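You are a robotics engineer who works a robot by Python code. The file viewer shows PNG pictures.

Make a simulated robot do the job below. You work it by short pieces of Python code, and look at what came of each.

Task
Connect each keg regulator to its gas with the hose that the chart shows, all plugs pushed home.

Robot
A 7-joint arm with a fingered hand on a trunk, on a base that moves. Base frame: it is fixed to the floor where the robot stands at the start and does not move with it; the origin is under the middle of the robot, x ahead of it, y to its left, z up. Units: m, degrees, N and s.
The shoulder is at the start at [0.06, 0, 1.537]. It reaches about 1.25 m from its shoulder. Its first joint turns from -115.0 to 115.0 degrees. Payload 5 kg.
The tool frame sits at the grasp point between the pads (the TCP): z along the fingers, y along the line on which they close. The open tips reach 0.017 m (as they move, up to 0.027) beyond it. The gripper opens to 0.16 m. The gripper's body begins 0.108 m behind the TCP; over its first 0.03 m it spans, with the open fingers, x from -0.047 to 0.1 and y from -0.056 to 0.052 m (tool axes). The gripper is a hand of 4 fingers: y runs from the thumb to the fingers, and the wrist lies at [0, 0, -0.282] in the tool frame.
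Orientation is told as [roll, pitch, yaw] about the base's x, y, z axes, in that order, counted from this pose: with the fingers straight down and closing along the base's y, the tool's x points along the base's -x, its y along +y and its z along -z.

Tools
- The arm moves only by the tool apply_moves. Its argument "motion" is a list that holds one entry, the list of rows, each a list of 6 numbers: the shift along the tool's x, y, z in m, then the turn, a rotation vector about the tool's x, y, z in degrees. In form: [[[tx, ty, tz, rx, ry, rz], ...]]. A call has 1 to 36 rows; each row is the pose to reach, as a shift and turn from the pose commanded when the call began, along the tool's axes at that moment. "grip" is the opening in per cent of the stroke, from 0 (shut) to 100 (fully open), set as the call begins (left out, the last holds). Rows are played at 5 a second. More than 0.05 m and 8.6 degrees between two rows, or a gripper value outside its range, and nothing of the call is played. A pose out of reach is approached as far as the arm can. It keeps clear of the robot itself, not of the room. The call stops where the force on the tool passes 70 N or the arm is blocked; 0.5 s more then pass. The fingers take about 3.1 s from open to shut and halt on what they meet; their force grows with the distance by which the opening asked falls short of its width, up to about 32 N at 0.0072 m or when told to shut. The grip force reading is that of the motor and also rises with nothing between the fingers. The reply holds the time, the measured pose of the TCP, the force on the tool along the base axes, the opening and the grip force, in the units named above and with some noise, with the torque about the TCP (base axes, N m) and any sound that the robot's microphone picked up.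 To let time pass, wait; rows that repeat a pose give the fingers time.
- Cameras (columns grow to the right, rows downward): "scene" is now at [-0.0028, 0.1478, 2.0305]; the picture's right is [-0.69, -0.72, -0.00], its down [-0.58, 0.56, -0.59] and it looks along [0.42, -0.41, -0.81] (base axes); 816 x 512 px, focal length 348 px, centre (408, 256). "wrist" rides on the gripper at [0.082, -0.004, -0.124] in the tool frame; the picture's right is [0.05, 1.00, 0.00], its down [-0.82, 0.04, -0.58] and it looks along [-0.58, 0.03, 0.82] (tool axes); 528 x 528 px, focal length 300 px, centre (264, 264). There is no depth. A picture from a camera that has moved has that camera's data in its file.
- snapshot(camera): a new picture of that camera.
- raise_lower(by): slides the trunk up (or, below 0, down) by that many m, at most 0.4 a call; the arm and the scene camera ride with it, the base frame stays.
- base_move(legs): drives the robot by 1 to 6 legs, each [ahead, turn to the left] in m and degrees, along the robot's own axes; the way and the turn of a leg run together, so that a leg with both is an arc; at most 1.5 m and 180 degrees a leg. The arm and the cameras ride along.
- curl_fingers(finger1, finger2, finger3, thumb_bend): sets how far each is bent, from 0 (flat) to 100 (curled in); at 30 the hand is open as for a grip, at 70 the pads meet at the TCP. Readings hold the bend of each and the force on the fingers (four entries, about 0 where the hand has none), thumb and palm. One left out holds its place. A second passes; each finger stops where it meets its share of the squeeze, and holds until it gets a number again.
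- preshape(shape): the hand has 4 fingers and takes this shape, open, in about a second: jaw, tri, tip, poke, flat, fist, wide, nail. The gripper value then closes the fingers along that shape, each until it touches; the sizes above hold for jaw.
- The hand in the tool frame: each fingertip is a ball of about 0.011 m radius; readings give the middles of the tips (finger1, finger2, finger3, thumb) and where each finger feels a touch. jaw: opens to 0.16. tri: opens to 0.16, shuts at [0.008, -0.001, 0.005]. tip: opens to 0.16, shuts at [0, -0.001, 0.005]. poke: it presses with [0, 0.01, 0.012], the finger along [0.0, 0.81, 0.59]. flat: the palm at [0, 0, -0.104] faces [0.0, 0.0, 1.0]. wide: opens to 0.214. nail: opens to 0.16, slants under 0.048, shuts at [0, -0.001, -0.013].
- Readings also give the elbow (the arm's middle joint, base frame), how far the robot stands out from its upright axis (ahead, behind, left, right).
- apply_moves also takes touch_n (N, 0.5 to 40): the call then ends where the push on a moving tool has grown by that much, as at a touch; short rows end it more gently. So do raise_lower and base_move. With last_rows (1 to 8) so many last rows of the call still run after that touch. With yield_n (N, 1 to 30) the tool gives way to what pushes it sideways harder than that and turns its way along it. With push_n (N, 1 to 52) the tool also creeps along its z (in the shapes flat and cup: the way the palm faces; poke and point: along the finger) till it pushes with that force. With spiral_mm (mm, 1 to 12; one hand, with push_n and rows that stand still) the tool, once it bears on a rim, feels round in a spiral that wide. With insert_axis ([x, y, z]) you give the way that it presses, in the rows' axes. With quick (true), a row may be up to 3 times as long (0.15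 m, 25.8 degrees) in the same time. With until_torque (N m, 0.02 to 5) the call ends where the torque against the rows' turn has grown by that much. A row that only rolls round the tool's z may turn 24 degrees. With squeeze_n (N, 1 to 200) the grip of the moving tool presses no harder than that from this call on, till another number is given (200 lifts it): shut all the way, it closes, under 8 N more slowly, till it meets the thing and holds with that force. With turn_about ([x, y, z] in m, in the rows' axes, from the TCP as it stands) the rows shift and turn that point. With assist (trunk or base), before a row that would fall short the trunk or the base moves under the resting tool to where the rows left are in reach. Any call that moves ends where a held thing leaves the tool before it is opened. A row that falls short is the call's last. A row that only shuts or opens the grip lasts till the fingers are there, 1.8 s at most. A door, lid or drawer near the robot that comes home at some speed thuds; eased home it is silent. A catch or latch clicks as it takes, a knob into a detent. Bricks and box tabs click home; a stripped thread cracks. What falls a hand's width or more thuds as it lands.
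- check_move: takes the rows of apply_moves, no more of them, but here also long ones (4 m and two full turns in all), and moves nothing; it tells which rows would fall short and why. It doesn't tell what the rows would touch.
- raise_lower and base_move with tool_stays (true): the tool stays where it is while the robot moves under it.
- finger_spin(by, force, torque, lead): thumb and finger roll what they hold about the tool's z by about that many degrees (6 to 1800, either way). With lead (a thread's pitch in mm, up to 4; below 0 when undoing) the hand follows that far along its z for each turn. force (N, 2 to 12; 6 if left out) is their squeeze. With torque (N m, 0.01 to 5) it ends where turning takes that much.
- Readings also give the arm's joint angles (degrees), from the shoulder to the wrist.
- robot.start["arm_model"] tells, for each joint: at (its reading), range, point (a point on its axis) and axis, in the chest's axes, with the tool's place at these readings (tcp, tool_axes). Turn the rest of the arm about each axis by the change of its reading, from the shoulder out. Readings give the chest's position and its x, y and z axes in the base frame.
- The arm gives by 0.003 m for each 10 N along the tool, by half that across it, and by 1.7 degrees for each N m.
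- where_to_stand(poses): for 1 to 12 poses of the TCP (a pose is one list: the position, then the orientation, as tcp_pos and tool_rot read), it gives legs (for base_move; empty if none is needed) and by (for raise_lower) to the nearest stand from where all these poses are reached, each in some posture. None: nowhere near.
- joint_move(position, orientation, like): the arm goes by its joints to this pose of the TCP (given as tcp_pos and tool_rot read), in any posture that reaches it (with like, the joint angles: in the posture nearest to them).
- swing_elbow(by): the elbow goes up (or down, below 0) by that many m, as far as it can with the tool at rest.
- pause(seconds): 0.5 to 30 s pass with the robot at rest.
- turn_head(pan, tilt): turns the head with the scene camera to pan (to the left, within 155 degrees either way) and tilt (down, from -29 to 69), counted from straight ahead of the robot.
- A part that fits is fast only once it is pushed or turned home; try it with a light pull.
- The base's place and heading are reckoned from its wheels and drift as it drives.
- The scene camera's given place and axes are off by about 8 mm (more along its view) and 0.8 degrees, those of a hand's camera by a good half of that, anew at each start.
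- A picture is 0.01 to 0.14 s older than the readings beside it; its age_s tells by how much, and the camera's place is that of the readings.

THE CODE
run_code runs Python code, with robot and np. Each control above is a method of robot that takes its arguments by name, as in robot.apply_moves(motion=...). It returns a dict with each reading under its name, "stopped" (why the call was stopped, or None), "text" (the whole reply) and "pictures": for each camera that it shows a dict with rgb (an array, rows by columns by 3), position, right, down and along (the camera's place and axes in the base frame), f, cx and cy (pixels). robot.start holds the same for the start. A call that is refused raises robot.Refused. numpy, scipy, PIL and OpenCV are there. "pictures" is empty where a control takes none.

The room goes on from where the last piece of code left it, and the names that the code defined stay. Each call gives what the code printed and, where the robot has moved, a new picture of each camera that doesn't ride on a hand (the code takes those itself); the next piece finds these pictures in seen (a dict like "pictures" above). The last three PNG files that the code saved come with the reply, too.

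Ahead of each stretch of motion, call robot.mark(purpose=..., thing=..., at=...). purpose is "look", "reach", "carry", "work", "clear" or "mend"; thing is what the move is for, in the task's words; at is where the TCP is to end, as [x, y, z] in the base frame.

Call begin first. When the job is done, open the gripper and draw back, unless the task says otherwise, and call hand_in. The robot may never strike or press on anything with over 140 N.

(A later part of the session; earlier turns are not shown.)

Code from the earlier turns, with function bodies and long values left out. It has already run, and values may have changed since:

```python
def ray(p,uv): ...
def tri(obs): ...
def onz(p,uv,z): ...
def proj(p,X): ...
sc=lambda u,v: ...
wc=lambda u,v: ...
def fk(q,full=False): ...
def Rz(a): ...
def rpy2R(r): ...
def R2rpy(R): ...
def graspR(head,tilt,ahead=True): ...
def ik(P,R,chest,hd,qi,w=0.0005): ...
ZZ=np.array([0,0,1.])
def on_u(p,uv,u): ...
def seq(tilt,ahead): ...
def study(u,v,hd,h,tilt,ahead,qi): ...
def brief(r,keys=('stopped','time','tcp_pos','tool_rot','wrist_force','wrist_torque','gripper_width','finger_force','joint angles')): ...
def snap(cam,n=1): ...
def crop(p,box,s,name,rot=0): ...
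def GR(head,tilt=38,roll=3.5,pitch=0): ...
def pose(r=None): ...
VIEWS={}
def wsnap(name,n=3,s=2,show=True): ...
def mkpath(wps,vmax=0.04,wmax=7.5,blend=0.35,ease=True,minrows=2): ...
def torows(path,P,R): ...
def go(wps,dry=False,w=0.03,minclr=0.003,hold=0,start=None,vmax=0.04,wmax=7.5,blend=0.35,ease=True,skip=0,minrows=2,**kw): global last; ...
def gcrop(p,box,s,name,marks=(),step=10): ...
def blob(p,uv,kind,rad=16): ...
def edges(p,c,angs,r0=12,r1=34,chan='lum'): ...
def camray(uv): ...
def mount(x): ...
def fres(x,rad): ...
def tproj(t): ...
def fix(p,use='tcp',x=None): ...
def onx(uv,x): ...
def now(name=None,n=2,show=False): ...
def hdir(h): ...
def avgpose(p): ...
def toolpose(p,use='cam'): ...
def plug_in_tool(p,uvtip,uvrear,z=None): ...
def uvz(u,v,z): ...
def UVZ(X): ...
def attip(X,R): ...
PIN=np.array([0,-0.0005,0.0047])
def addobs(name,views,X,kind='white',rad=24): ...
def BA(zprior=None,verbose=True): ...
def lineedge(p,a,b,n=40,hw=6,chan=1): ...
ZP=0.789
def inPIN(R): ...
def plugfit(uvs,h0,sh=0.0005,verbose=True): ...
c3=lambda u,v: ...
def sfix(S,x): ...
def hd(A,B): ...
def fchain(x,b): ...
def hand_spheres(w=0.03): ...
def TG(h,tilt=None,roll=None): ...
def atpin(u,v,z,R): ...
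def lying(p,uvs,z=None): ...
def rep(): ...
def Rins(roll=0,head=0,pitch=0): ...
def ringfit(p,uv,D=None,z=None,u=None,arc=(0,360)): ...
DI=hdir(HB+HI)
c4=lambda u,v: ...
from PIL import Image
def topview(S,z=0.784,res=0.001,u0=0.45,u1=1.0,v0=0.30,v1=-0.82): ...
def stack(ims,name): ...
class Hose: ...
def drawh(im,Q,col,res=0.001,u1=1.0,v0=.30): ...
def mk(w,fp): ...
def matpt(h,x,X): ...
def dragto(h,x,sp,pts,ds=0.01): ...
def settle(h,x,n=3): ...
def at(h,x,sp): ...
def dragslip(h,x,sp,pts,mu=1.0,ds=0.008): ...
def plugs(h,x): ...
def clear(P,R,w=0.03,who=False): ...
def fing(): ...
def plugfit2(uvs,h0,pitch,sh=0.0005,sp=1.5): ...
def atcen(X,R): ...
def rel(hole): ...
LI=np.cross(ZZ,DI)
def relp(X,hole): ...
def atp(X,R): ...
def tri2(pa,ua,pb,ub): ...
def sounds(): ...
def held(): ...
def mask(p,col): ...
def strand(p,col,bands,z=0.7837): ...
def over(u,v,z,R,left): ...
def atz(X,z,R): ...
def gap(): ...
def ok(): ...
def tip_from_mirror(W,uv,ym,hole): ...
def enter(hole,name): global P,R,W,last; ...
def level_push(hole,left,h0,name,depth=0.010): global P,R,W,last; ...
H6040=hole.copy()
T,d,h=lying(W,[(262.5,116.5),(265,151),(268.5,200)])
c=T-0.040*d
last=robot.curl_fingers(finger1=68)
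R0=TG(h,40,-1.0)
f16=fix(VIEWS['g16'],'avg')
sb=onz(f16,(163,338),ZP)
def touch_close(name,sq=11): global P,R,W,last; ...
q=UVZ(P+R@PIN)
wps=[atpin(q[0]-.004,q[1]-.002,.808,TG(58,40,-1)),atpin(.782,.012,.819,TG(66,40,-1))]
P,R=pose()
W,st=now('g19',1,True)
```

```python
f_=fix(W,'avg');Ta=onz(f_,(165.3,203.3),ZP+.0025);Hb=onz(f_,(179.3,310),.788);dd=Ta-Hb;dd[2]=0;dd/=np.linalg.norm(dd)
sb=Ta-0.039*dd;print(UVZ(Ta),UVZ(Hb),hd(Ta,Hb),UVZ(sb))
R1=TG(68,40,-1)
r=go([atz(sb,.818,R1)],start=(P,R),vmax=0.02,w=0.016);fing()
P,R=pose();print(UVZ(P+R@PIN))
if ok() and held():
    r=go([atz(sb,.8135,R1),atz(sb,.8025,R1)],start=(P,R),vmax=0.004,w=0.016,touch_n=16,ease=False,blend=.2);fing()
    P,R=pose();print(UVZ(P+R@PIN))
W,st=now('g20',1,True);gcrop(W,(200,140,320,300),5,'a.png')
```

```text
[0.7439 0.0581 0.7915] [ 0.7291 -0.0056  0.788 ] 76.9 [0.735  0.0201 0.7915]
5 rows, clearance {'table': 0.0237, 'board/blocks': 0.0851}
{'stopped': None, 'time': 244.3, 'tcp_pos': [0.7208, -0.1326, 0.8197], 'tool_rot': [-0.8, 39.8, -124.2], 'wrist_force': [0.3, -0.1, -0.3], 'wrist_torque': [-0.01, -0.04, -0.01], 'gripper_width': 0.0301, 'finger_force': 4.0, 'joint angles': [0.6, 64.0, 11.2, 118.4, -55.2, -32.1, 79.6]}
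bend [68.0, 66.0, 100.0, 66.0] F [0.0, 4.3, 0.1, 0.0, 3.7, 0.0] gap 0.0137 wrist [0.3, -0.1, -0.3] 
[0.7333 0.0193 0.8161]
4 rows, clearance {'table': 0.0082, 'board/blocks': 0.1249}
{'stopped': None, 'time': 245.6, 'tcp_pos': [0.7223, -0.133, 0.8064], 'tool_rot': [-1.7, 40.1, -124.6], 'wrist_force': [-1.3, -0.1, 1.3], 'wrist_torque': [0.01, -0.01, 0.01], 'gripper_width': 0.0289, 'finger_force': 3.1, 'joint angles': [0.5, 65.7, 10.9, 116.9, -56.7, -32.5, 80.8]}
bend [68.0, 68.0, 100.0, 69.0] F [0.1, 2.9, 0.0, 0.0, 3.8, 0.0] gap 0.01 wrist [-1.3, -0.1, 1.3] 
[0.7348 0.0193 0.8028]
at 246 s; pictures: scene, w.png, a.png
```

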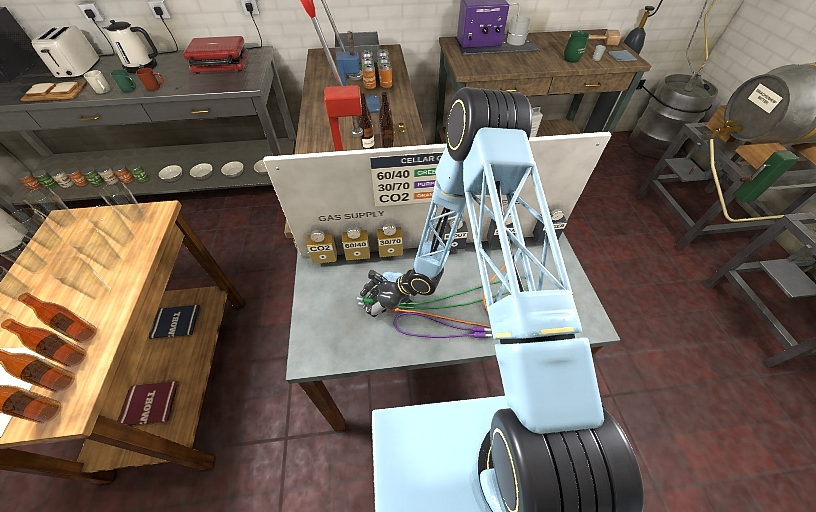

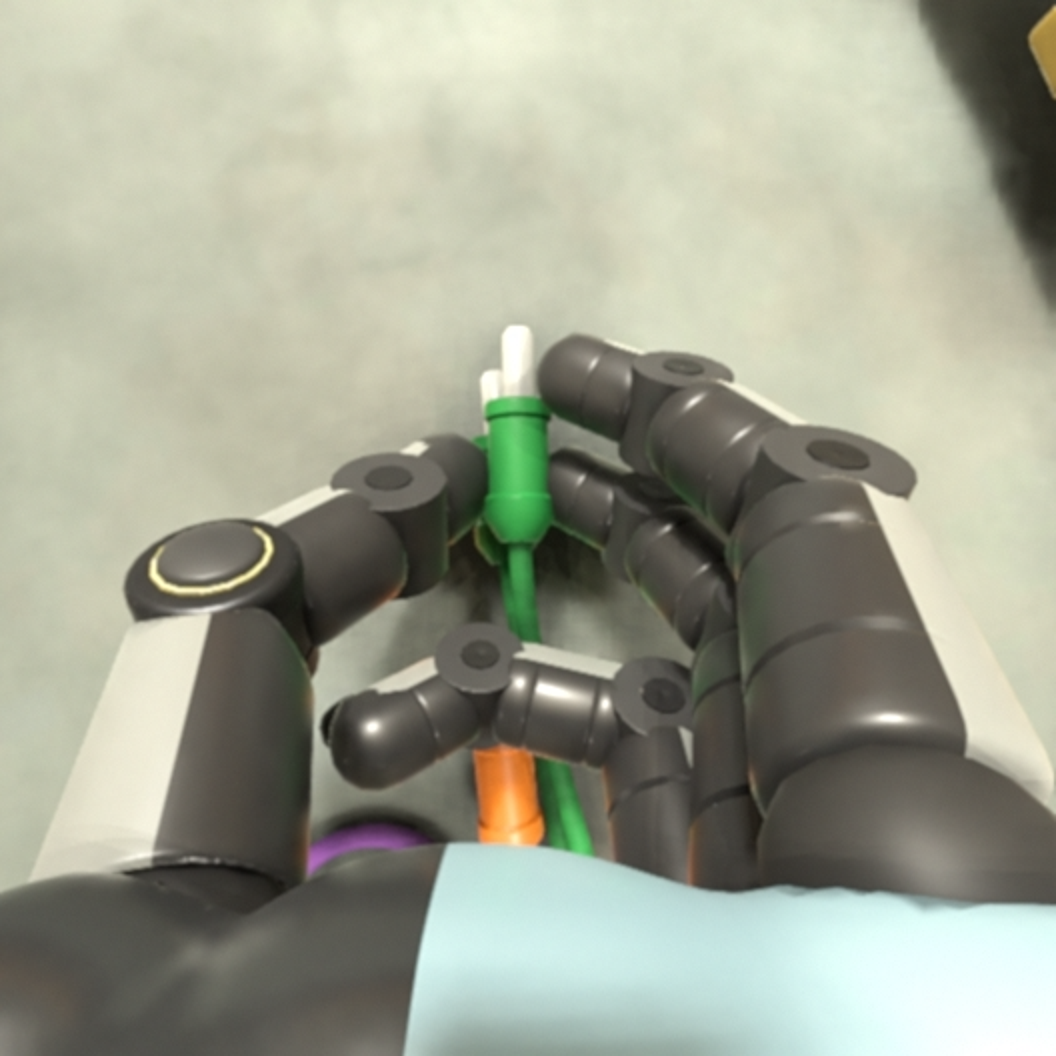

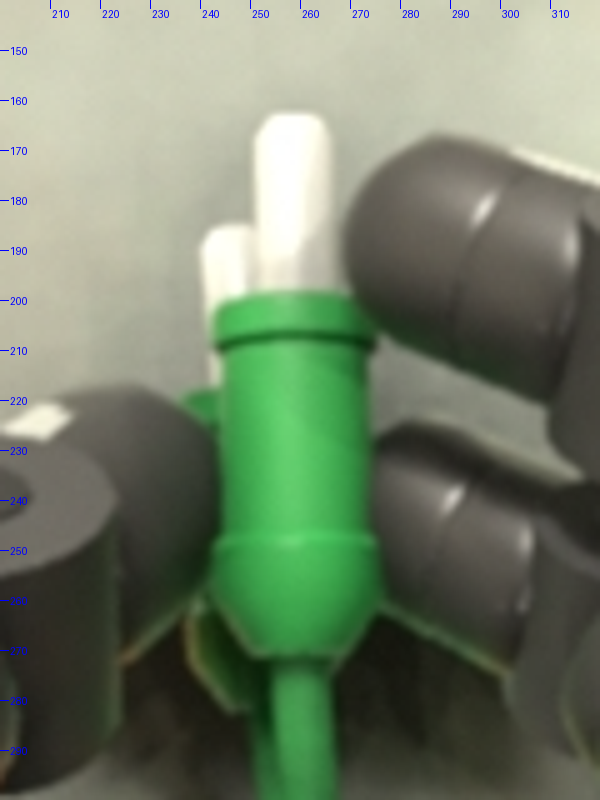

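```python
print(last['touch'],last['fingertips'])
def contact_angles(r=None):
    r=r or last;_,Rr=pose();out=[]
    for i in (1,3):
        if r['touch'][i] is not None:
            o=Rr@(np.array(r['touch'][i])-np.array(r['fingertips'][i]));c_=Rr@(np.array(r['touch'][i])-PIN)
            out.append((i,'len',round(np.linalg.norm(o),4),'elev',round(np.degrees(np.arcsin(o[2]/np.linalg.norm(o)))),'z rel PIN',round(c_[2],4)))
    return out
print(contact_angles())
for nm in ('g18','g19','g20'):gcrop(VIEWS[nm],(215,150,295,290),7,nm+'.png')
ims=[Image.open(nm+'.png') for nm in ('g18','g19','g20')];o=Image.new('RGB',(sum(i.width for i in ims),ims[0].height));x=0
for i in ims:o.paste(i,(x,0));x+=i.width
o.save('a.png')
```

```text
[None, [0.0011, 0.0105, 0.0041], None, [0.0002, -0.0075, 0.0063]] [[0.0298, 0.0155, 0.0061], [-0.0003, 0.0144, 0.006], [-0.0295, -0.0247, -0.0531], [-0.0002, -0.0176, 0.0055]]
[(1, 'len', np.float64(0.0046), 'elev', 32, 'z rel PIN', np.float64(0.0009)), (3, 'len', np.float64(0.0101), 'elev', -3, 'z rel PIN', np.float64(-0.0009))]
at 246 s; pictures: g19.png, g20.png, a.png
```

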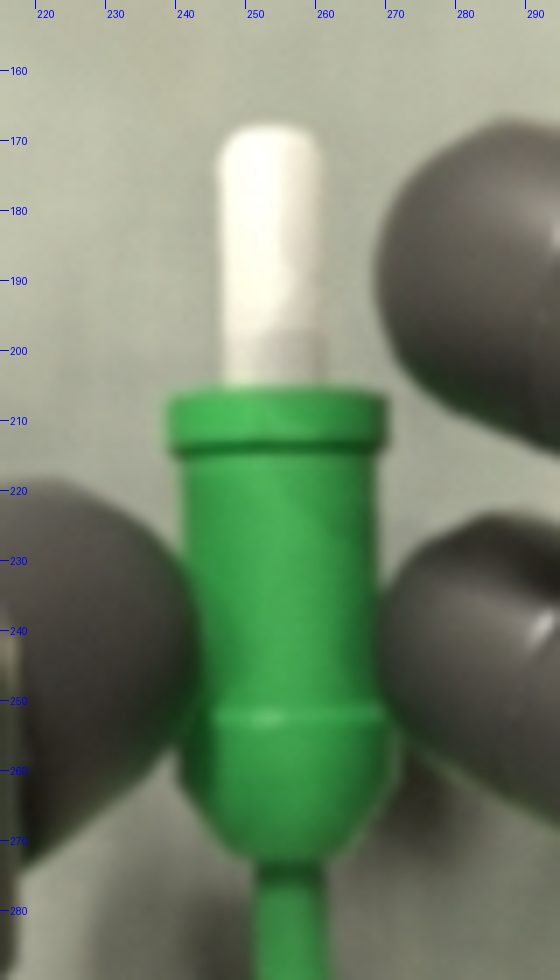

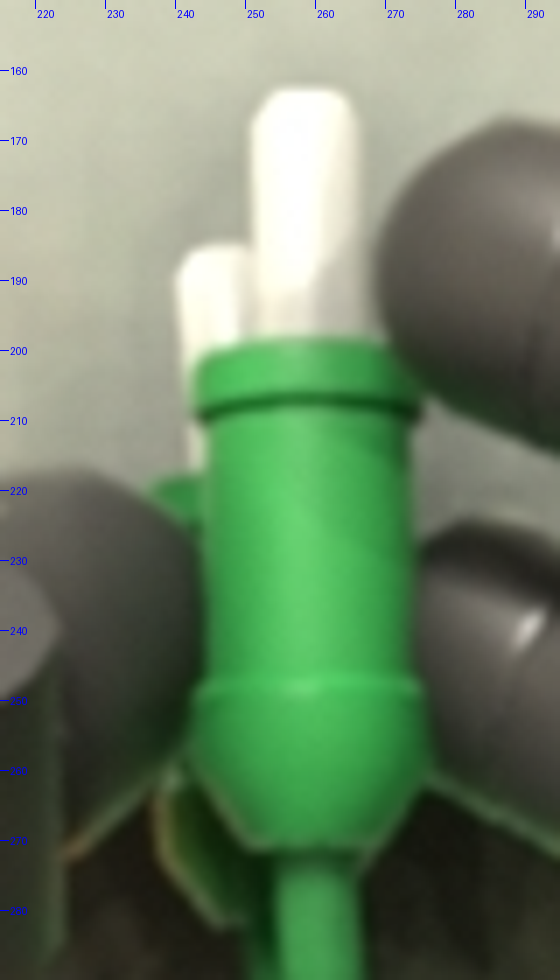

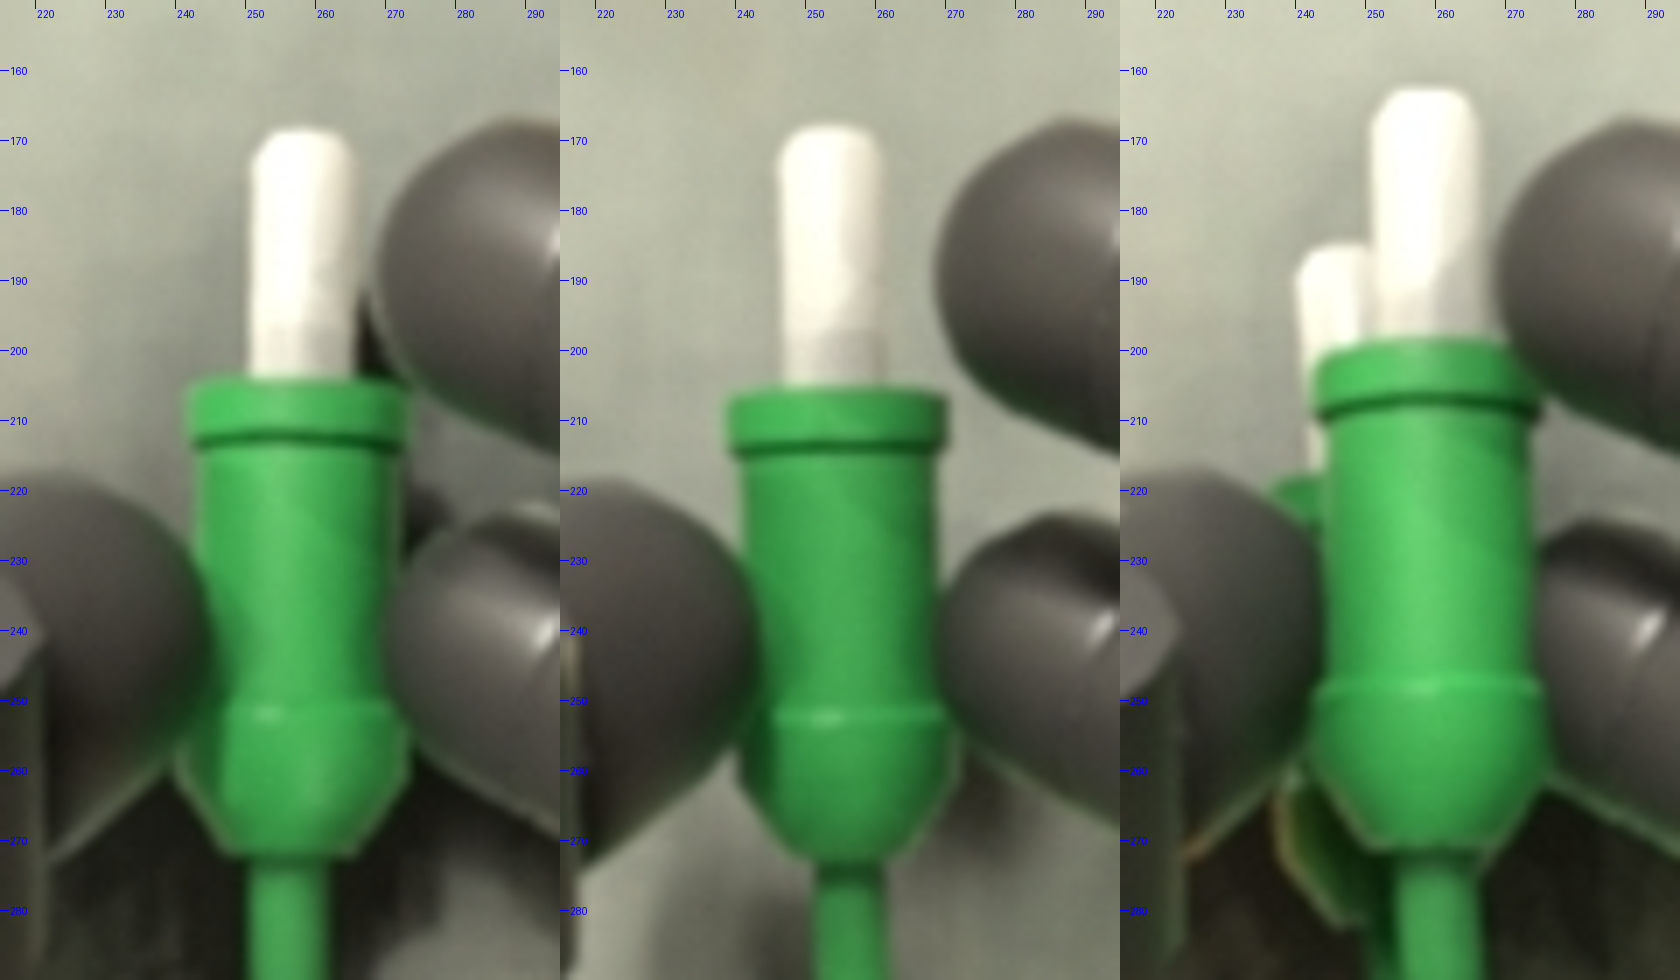

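```python
W,st=now('g21',3);gcrop(W,(215,150,305,290),7,'b.png')
from scipy.ndimage import map_coordinates
def chroma(p,col):
    a=p['rgb'].astype(float)
    return {'green':a[...,1]-(a[...,0]+a[...,2])/2,'orange':a[...,0]-a[...,2],'purple':(a[...,0]+a[...,2])/2-a[...,1]}[col]
def width(p,col,y,xc,half=24):
    c=chroma(p,col)[y-1:y+2,xc-half:xc+half+1].mean(0);xs=np.arange(xc-half,xc+half+1)+.5;out=[]
    for sgn in (-1,1):
        i=half
        inner=np.median(c[half+sgn*9-1:half+sgn*9+2]);bg=np.median(c[:3] if sgn<0 else c[-3:]);th=(inner+bg)/2
        while 0<i<2*half and c[i+sgn]>th:i+=sgn
        j=min(max(i+sgn,0),2*half);out.append(xs[i]+sgn*(c[i]-th)/max(c[i]-c[j],1e-6))
    return round(out[1]-out[0],2),round((out[0]+out[1])/2,1)
for nm,col,y,xc in [('g17','green',213,255),('g18','green',208,257),('g19','green',209,255),('g20','green',204,259),('g21','green',204,259),('g9','green',214,255),('g12','green',212,256),('g13','green',213,258),('g14b','green',213,258),('r5','orange',211,257),('r6','orange',205,259),('r7','orange',205,261),('r17','orange',202,265),('r18','orange',196,262),('r20','orange',218,261),('r15','orange',184,262)]:
    print(nm,'flange',width(VIEWS[nm],col,y,xc),'body',width(VIEWS[nm],col,y+11,xc))
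last=robot.pause(seconds=0.5);fing();print(last['touch'],last['fingertips'],last.get('mean force'))
```

```text
g17 flange (np.float64(28.88), np.float64(254.9)) body (np.float64(26.55), np.float64(254.9))
g18 flange (np.float64(30.11), np.float64(257.2)) body (np.float64(26.92), np.float64(257.0))
g19 flange (np.float64(29.74), np.float64(253.9)) body (np.float64(26.54), np.float64(254.5))
g20 flange (np.float64(30.01), np.float64(257.9)) body (np.float64(27.69), np.float64(258.7))
g21 flange (np.float64(30.04), np.float64(257.9)) body (np.float64(27.62), np.float64(258.7))
g9 flange (np.float64(30.4), np.float64(256.0)) body (np.float64(26.73), np.float64(255.6))
g12 flange (np.float64(32.8), np.float64(257.0)) body (np.float64(28.23), np.float64(257.4))
g13 flange (np.float64(31.79), np.float64(257.5)) body (np.float64(26.8), np.float64(258.2))
g14b flange (np.float64(31.88), np.float64(257.2)) body (np.float64(26.56), np.float64(258.1))
r5 flange (np.float64(31.77), np.float64(256.2)) body (np.float64(17.04), np.float64(262.2))
r6 flange (np.float64(32.71), np.float64(258.7)) body (np.float64(29.62), np.float64(258.0))
r7 flange (np.float64(34.93), np.float64(260.7)) body (np.float64(31.16), np.float64(258.7))
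r17 flange (np.float64(37.48), np.float64(265.5)) body (np.float64(33.8), np.float64(264.7))
r18 flange (np.float64(34.92), np.float64(261.8)) body (np.float64(31.6), np.float64(260.8))
r20 flange (np.float64(33.55), np.float64(260.7)) body (np.float64(29.6), np.float64(260.4))
r15 flange (np.float64(36.63), np.float64(262.0)) body (np.float64(34.06), np.float64(260.9))
bend [68.0, 68.0, 100.0, 70.0] F [0.1, 3.3, 0.0, 0.0, 4.1, 0.0] gap 0.0086 wrist [-0.3, 0.7, 1.0] 
[None, [0.0009, 0.0098, 0.005], None, [0.0004, -0.0061, 0.0062]] [[0.0298, 0.0155, 0.0061], [-0.0003, 0.0144, 0.006], [-0.0295, -0.0247, -0.0531], [0.0003, -0.0162, 0.0055]] [-0.15, 0.42, 1.22]
at 246 s; pictures: scene, b.png
```

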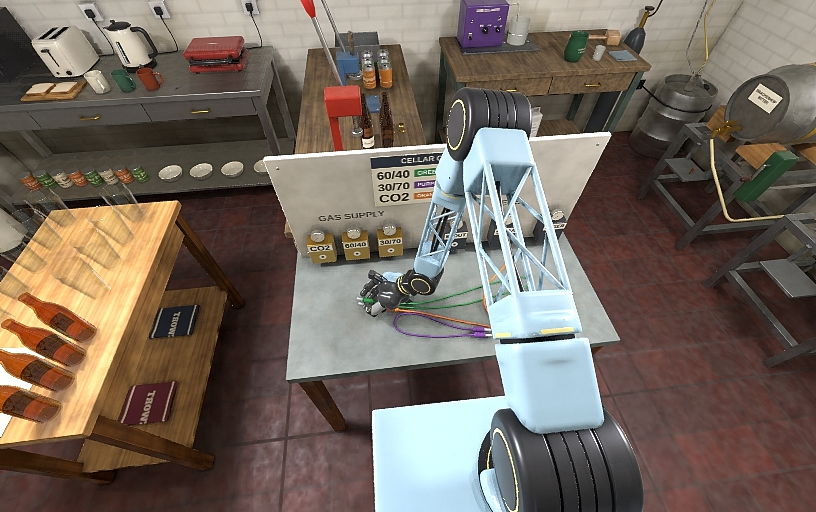

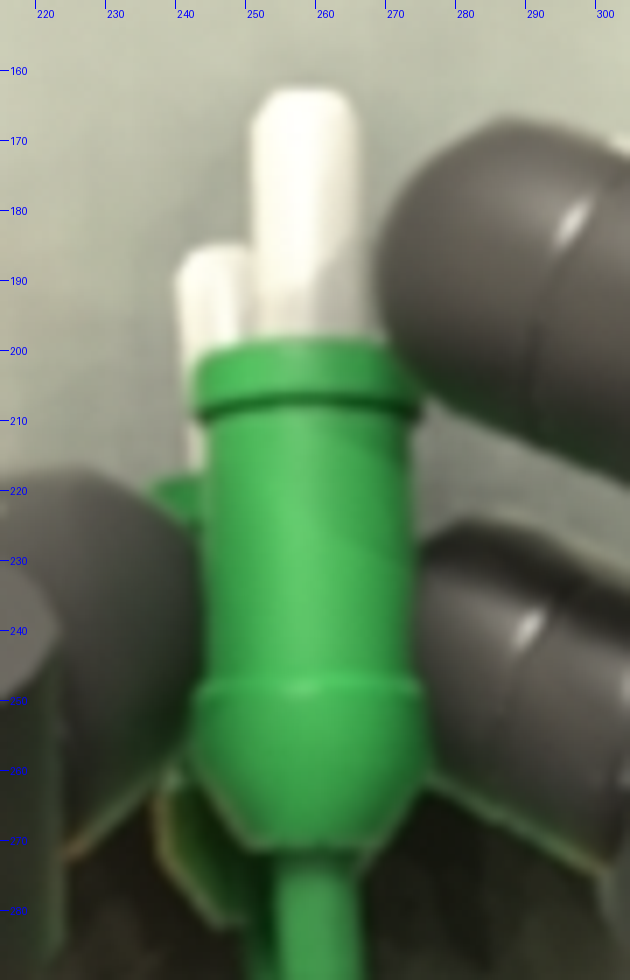

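```python
P,R=pose()
last=robot.apply_moves(motion=[torows([(P+z*ZZ,R) for z in (0.004,0.009,0.012)],P,R)]);brief(last);fing();print(last['touch'],last['fingertips'])
P,R=pose();print(UVZ(P+R@PIN))
W,st=now('g22',2,True);gcrop(W,(215,150,305,290),7,'b.png')
```

```text
{'stopped': None, 'time': 247.2, 'tcp_pos': [0.7232, -0.1335, 0.8184], 'tool_rot': [-1.7, 40.2, -124.5], 'wrist_force': [-0.4, 0.1, 0.8], 'wrist_torque': [0.04, 0.01, 0.0], 'gripper_width': 0.0285, 'finger_force': 3.2, 'joint angles': [0.9, 64.3, 11.3, 117.8, -57.0, -32.0, 81.3]}
bend [68.0, 67.0, 100.0, 70.0] F [0.0, 3.4, 0.1, 0.1, 3.4, 0.0] gap 0.0101 wrist [-0.4, 0.1, 0.8] 
[None, [0.0013, 0.0104, 0.005], None, [0.0027, -0.0066, 0.0036]] [[0.0298, 0.0155, 0.0061], [-0.0005, 0.0159, 0.0073], [-0.0295, -0.0247, -0.0531], [0.0003, -0.0162, 0.0055]]
[0.7358 0.019  0.8148]
at 248 s; pictures: scene, w.png, b.png
```

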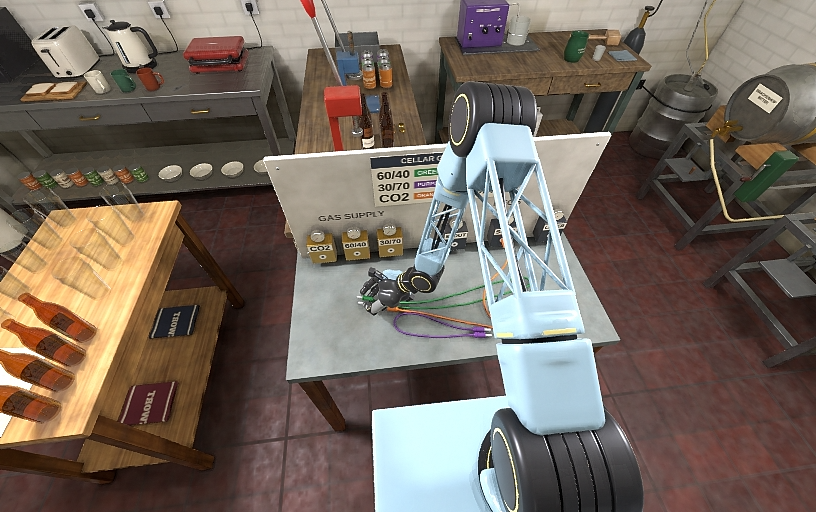

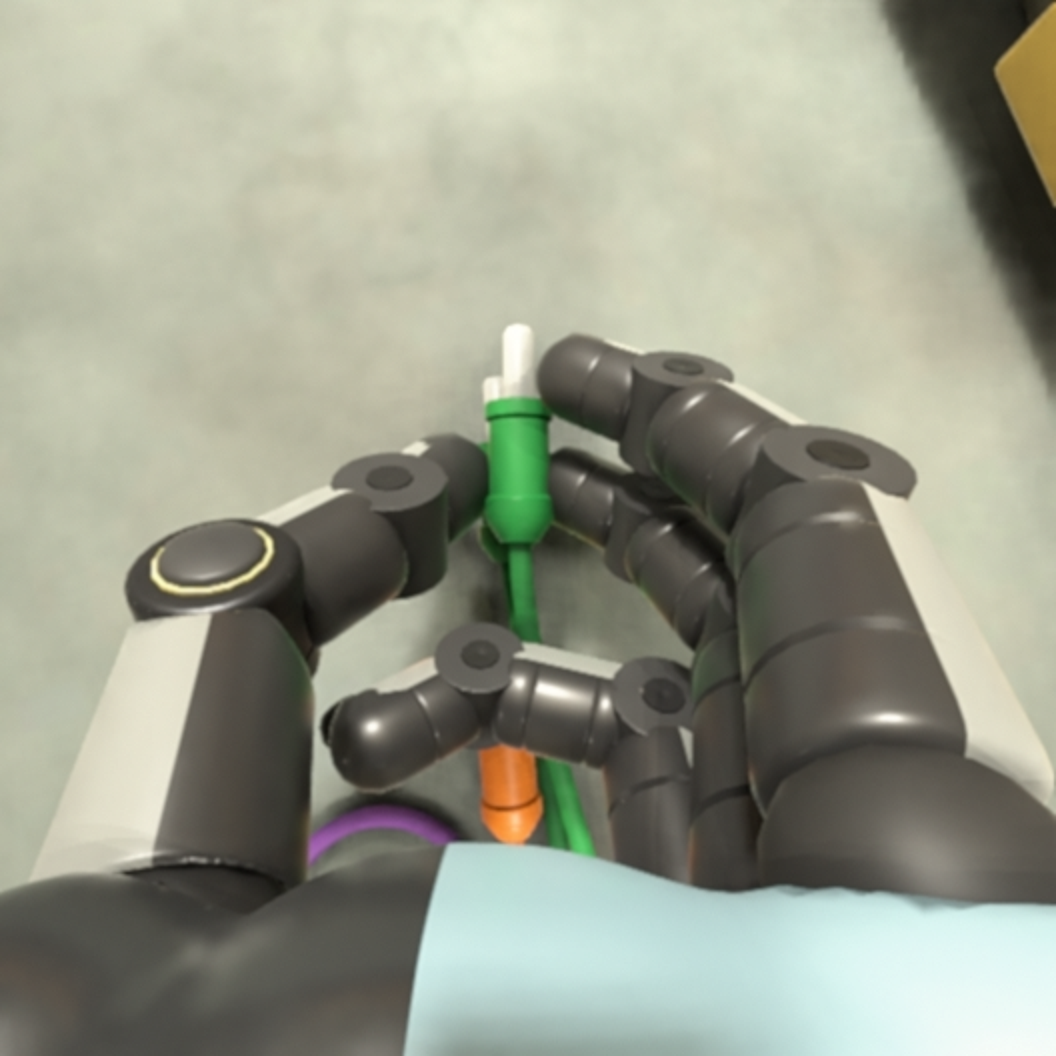

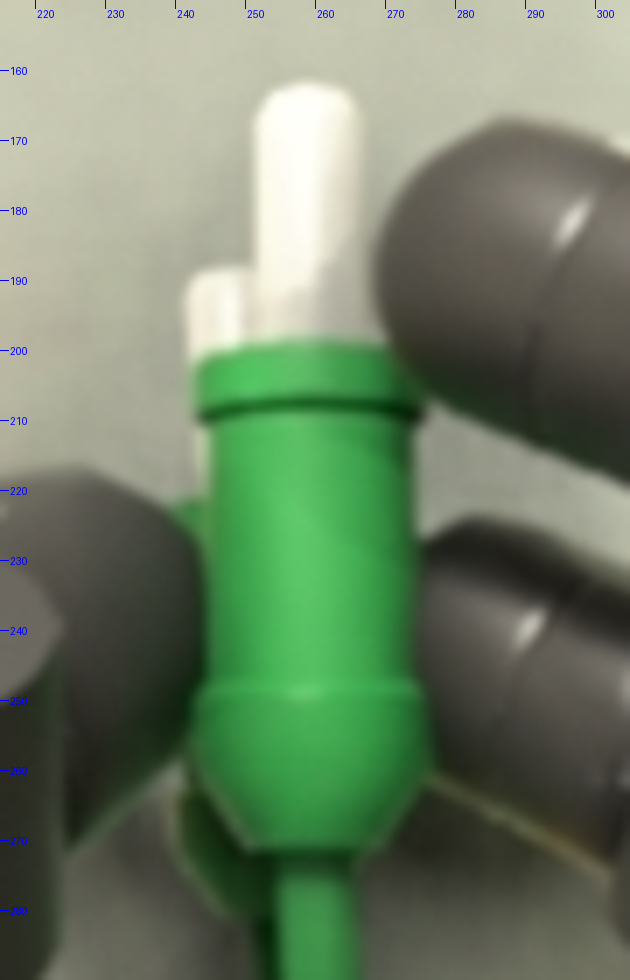

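```python
last=robot.curl_fingers(finger1=45);fing();B1=[45,last['bend'][0]]
P,R=pose();q=UVZ(P+R@PIN);hole=H6040
Ri=TG(1,40,-0.5)
end=atp(hole-0.053*DI-0.008*ZZ+0.001*LI,Ri)
wps=[atpin(.765,.025,.832,TG(55)),atpin(.82,.045,.836,TG(20)),end]
robot.mark(purpose='carry',thing='green hose plug to 60/40',at=[float(x) for x in end[0]])
r=go(wps,start=(P,R),vmax=0.025,wmax=7.5,w=0.016,minclr=0.001,hold=1);fing()
P,R=pose();print(relp(P+R@PIN,hole))
W,st=now('g23',2,True);f_=fix(W,'avg')
gcrop(W,(210,90,310,290),6,'a.png',marks=[tuple(proj(f_,hole))])
```

```text
bend [59.0, 67.0, 100.0, 69.0] F [0.0, 0.4, 0.1, 0.0, 0.3, 0.1] gap 0.0104 wrist [0.3, 0.7, -0.5] 
12 rows, clearance {'table': 0.0248, 'board/blocks': 0.0166}
{'stopped': 'stopped in row 12: the held thing left the tool; the commanded pose is now the measured one', 'time': 251.9, 'tcp_pos': [0.8476, -0.1249, 0.8386], 'tool_rot': [-0.8, 40.0, 169.0], 'wrist_force': [-0.8, 0.6, 0.0], 'wrist_torque': [0.02, 0.01, 0.01], 'gripper_width': 0.0677, 'finger_force': 0.1, 'joint angles': [-29.2, 62.1, 0.6, 110.0, 33.4, -33.4, 83.3]}
bend [45.0, 68.0, 100.0, 68.0] F [0.0, 0.1, 0.1, 0.0, 0.0, 0.0] gap 0.0086 wrist [-0.8, 0.6, 0.0] 
[-0.0534  0.0001 -0.007 ]
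at 253 s; pictures: scene, w.png, a.png
```

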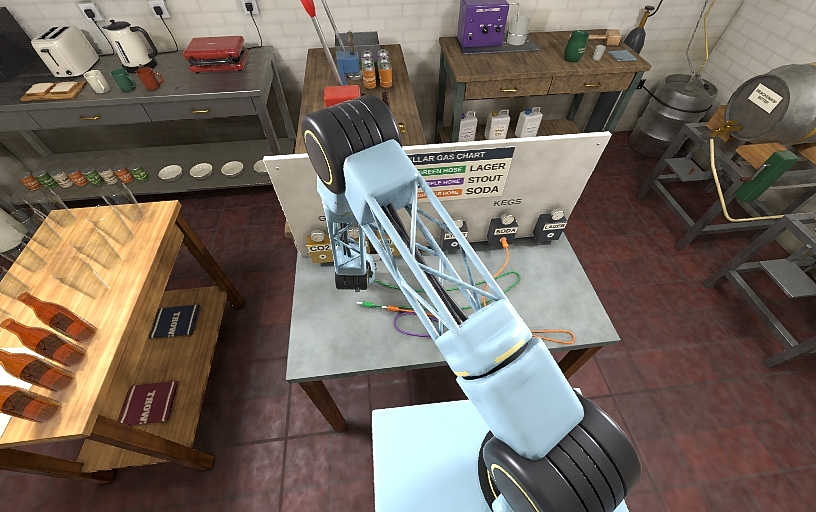

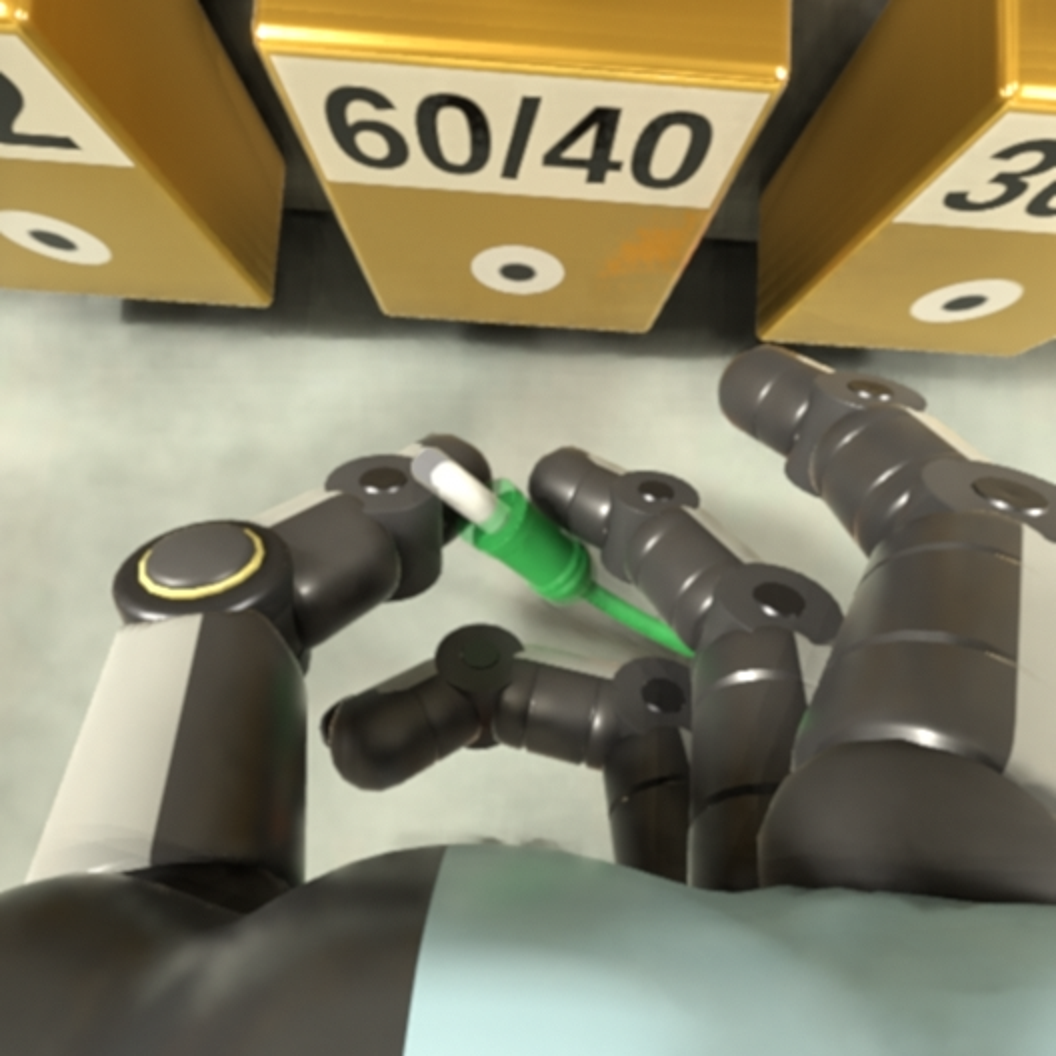

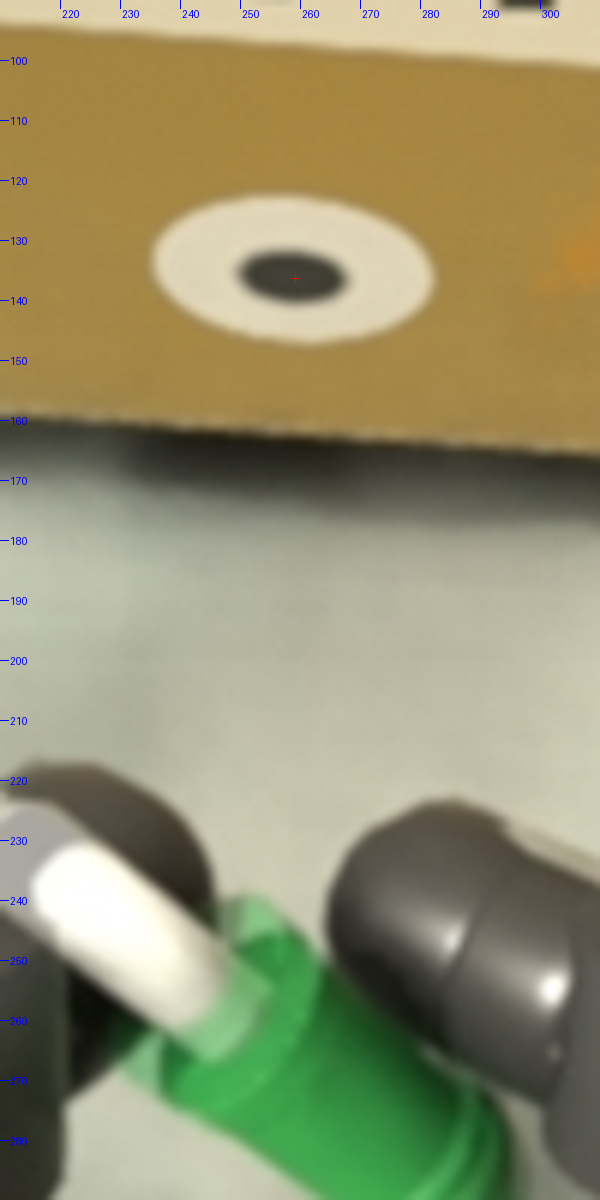

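```python
W,st=now('g24',2,True)
S=snap('scene',2);topview(S).save('b.png')
```

```text
at 253 s; pictures: w.png, b.png
```

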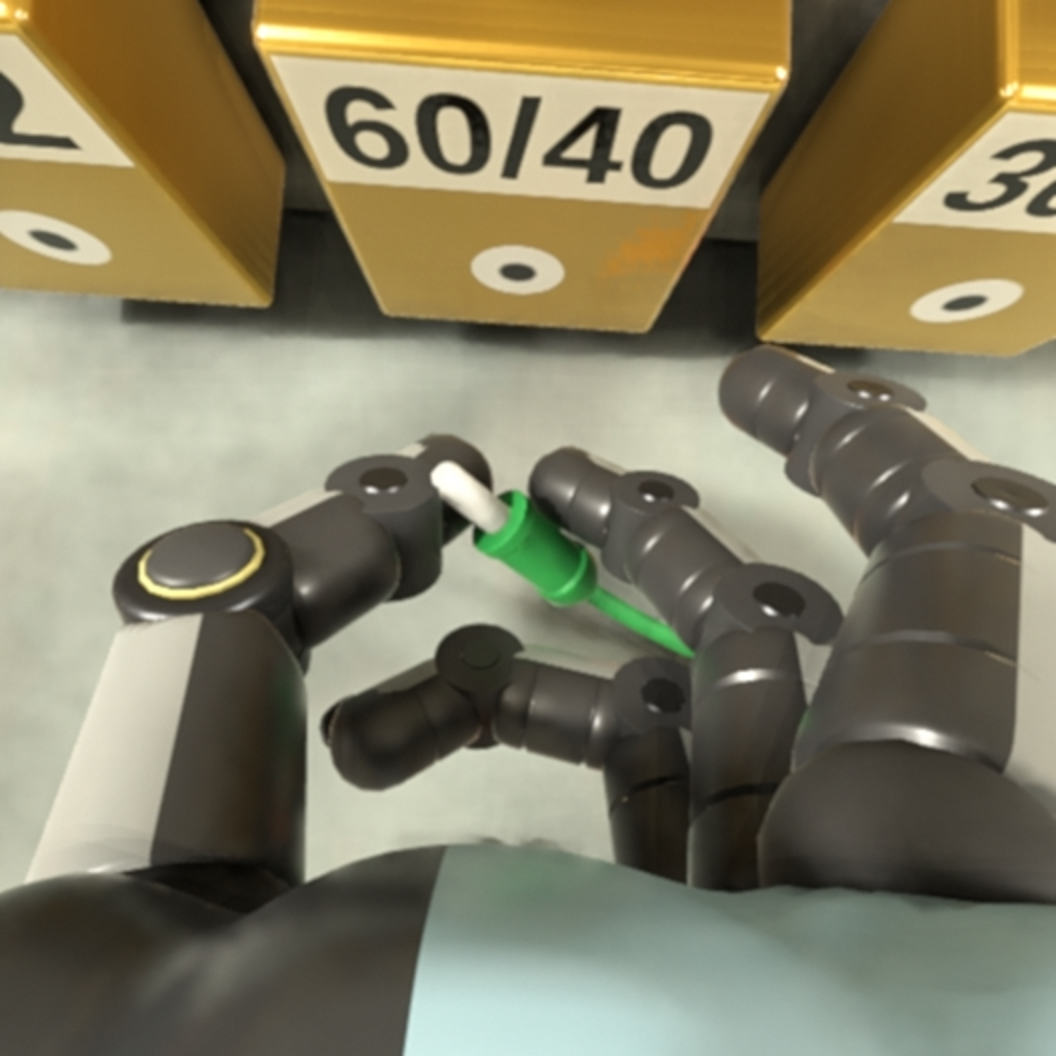

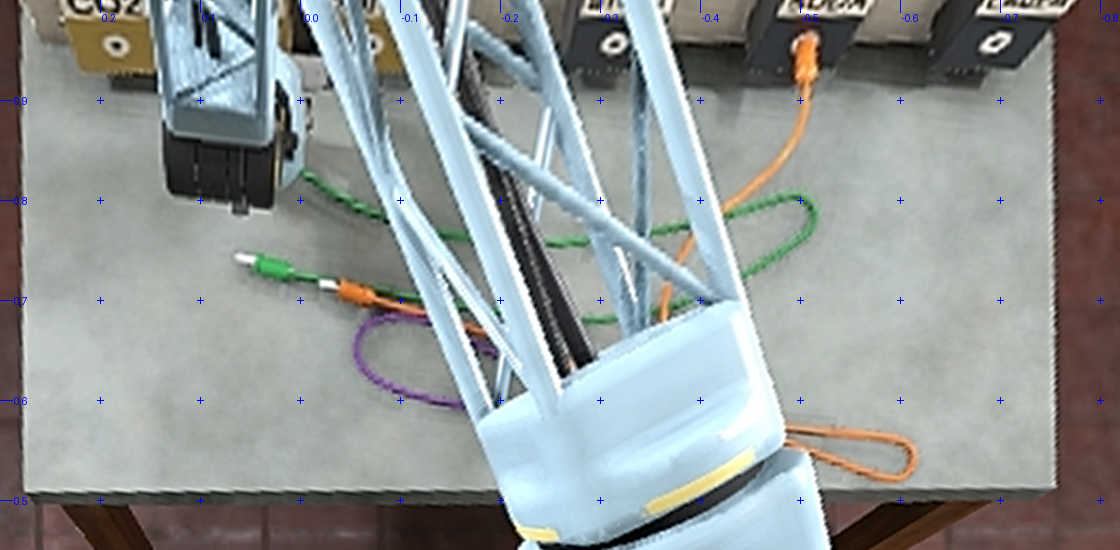

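```python
P,R=pose();B1=[45]
wps=[atpin(.83,.045,.822,TG(15)),atpin(.805,.04,.80,TG(38))]
robot.mark(purpose='mend',thing='green hose plug',at=[float(x) for x in wps[-1][0]])
r=go(wps,start=(P,R),vmax=0.012,wmax=6,w=0.016,minclr=0.001);fing()
P,R=pose();print(UVZ(P+R@PIN))
W,st=now('g25',1,True)
```

```text
9 rows, clearance {'table': 0.0058, 'board/blocks': 0.0214}
{'stopped': None, 'time': 254.8, 'tcp_pos': [0.7924, -0.1262, 0.8034], 'tool_rot': [-0.5, 40.3, -154.1], 'wrist_force': [-0.3, 0.0, -0.5], 'wrist_torque': [0.03, 0.0, -0.03], 'gripper_width': 0.0679, 'finger_force': 0.3, 'joint angles': [-12.2, 65.5, 6.9, 115.9, -15.8, -39.4, 80.6]}
bend [45.0, 68.0, 100.0, 68.0] F [0.0, 0.1, 0.0, 0.0, 0.2, 0.0] gap 0.0109 wrist [-0.3, 0.0, -0.5] 
[0.8036 0.0394 0.7998]
at 255 s; pictures: scene, w.png
```

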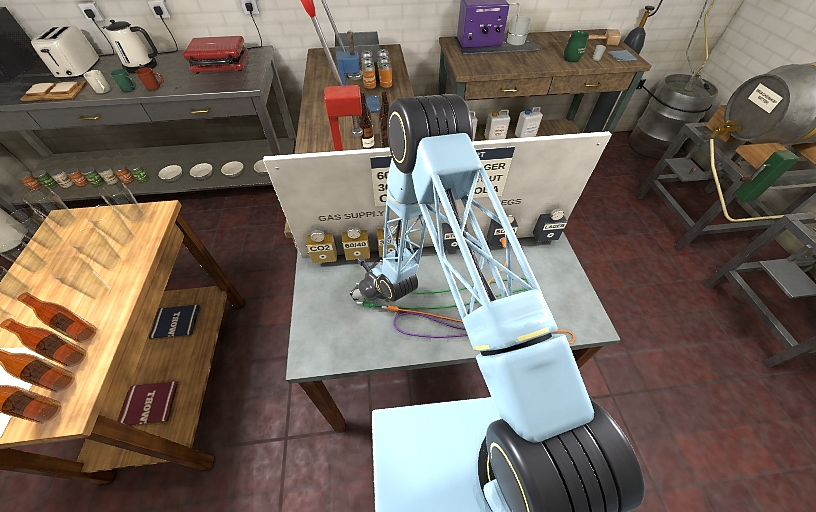

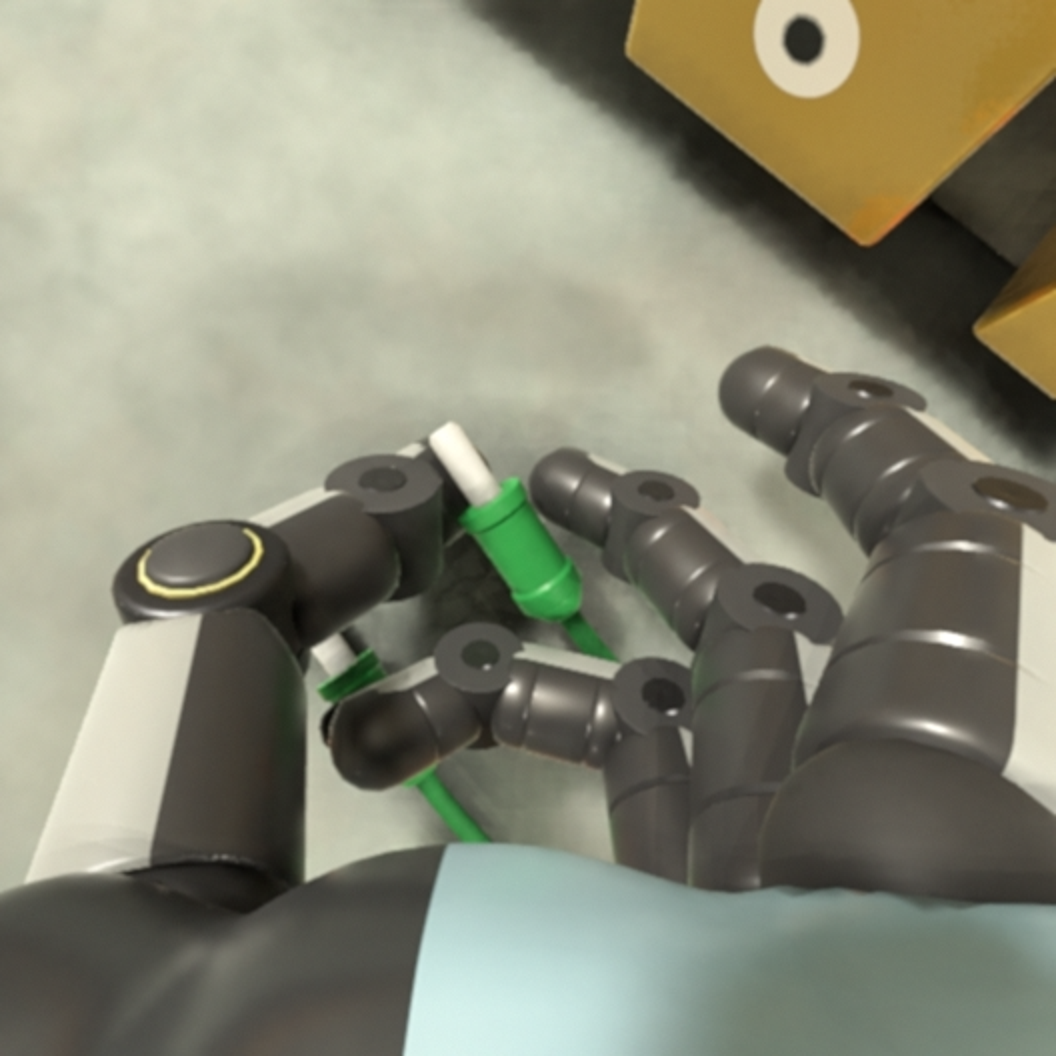

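```python
r=go([atpin(.803,.036,.7985,TG(68,40,-1))],start=(P,R),vmax=0.012,wmax=7,w=0.016,minclr=0.001);fing()
last=robot.curl_fingers(finger2=64,thumb_bend=64);fing()
P,R=pose();print(UVZ(P+R@PIN))
W,st=now('g26',2,True);gcrop(W,(200,170,320,330),5,'a.png')
```

```text
6 rows, clearance {'table': 0.0042, 'board/blocks': 0.0308}
{'stopped': None, 'time': 256.9, 'tcp_pos': [0.7934, -0.1308, 0.801], 'tool_rot': [-1.3, 39.7, -124.6], 'wrist_force': [-1.1, -0.4, -0.4], 'wrist_torque': [0.03, -0.01, -0.01], 'gripper_width': 0.0679, 'finger_force': 0.0, 'joint angles': [5.3, 68.3, 18.2, 107.5, -64.8, -22.3, 87.3]}
bend [45.0, 68.0, 100.0, 68.0] F [0.0, 0.1, 0.0, 0.0, 0.2, 0.0] gap 0.0109 wrist [-1.1, -0.4, -0.4] 
bend [45.0, 64.0, 100.0, 64.0] F [0.0, 0.1, 0.0, 0.1, 0.0, 0.1] gap 0.0247 wrist [-0.5, 0.3, 0.5] 
[0.8044 0.0359 0.7977]
at 258 s; pictures: scene, w.png, a.png
```

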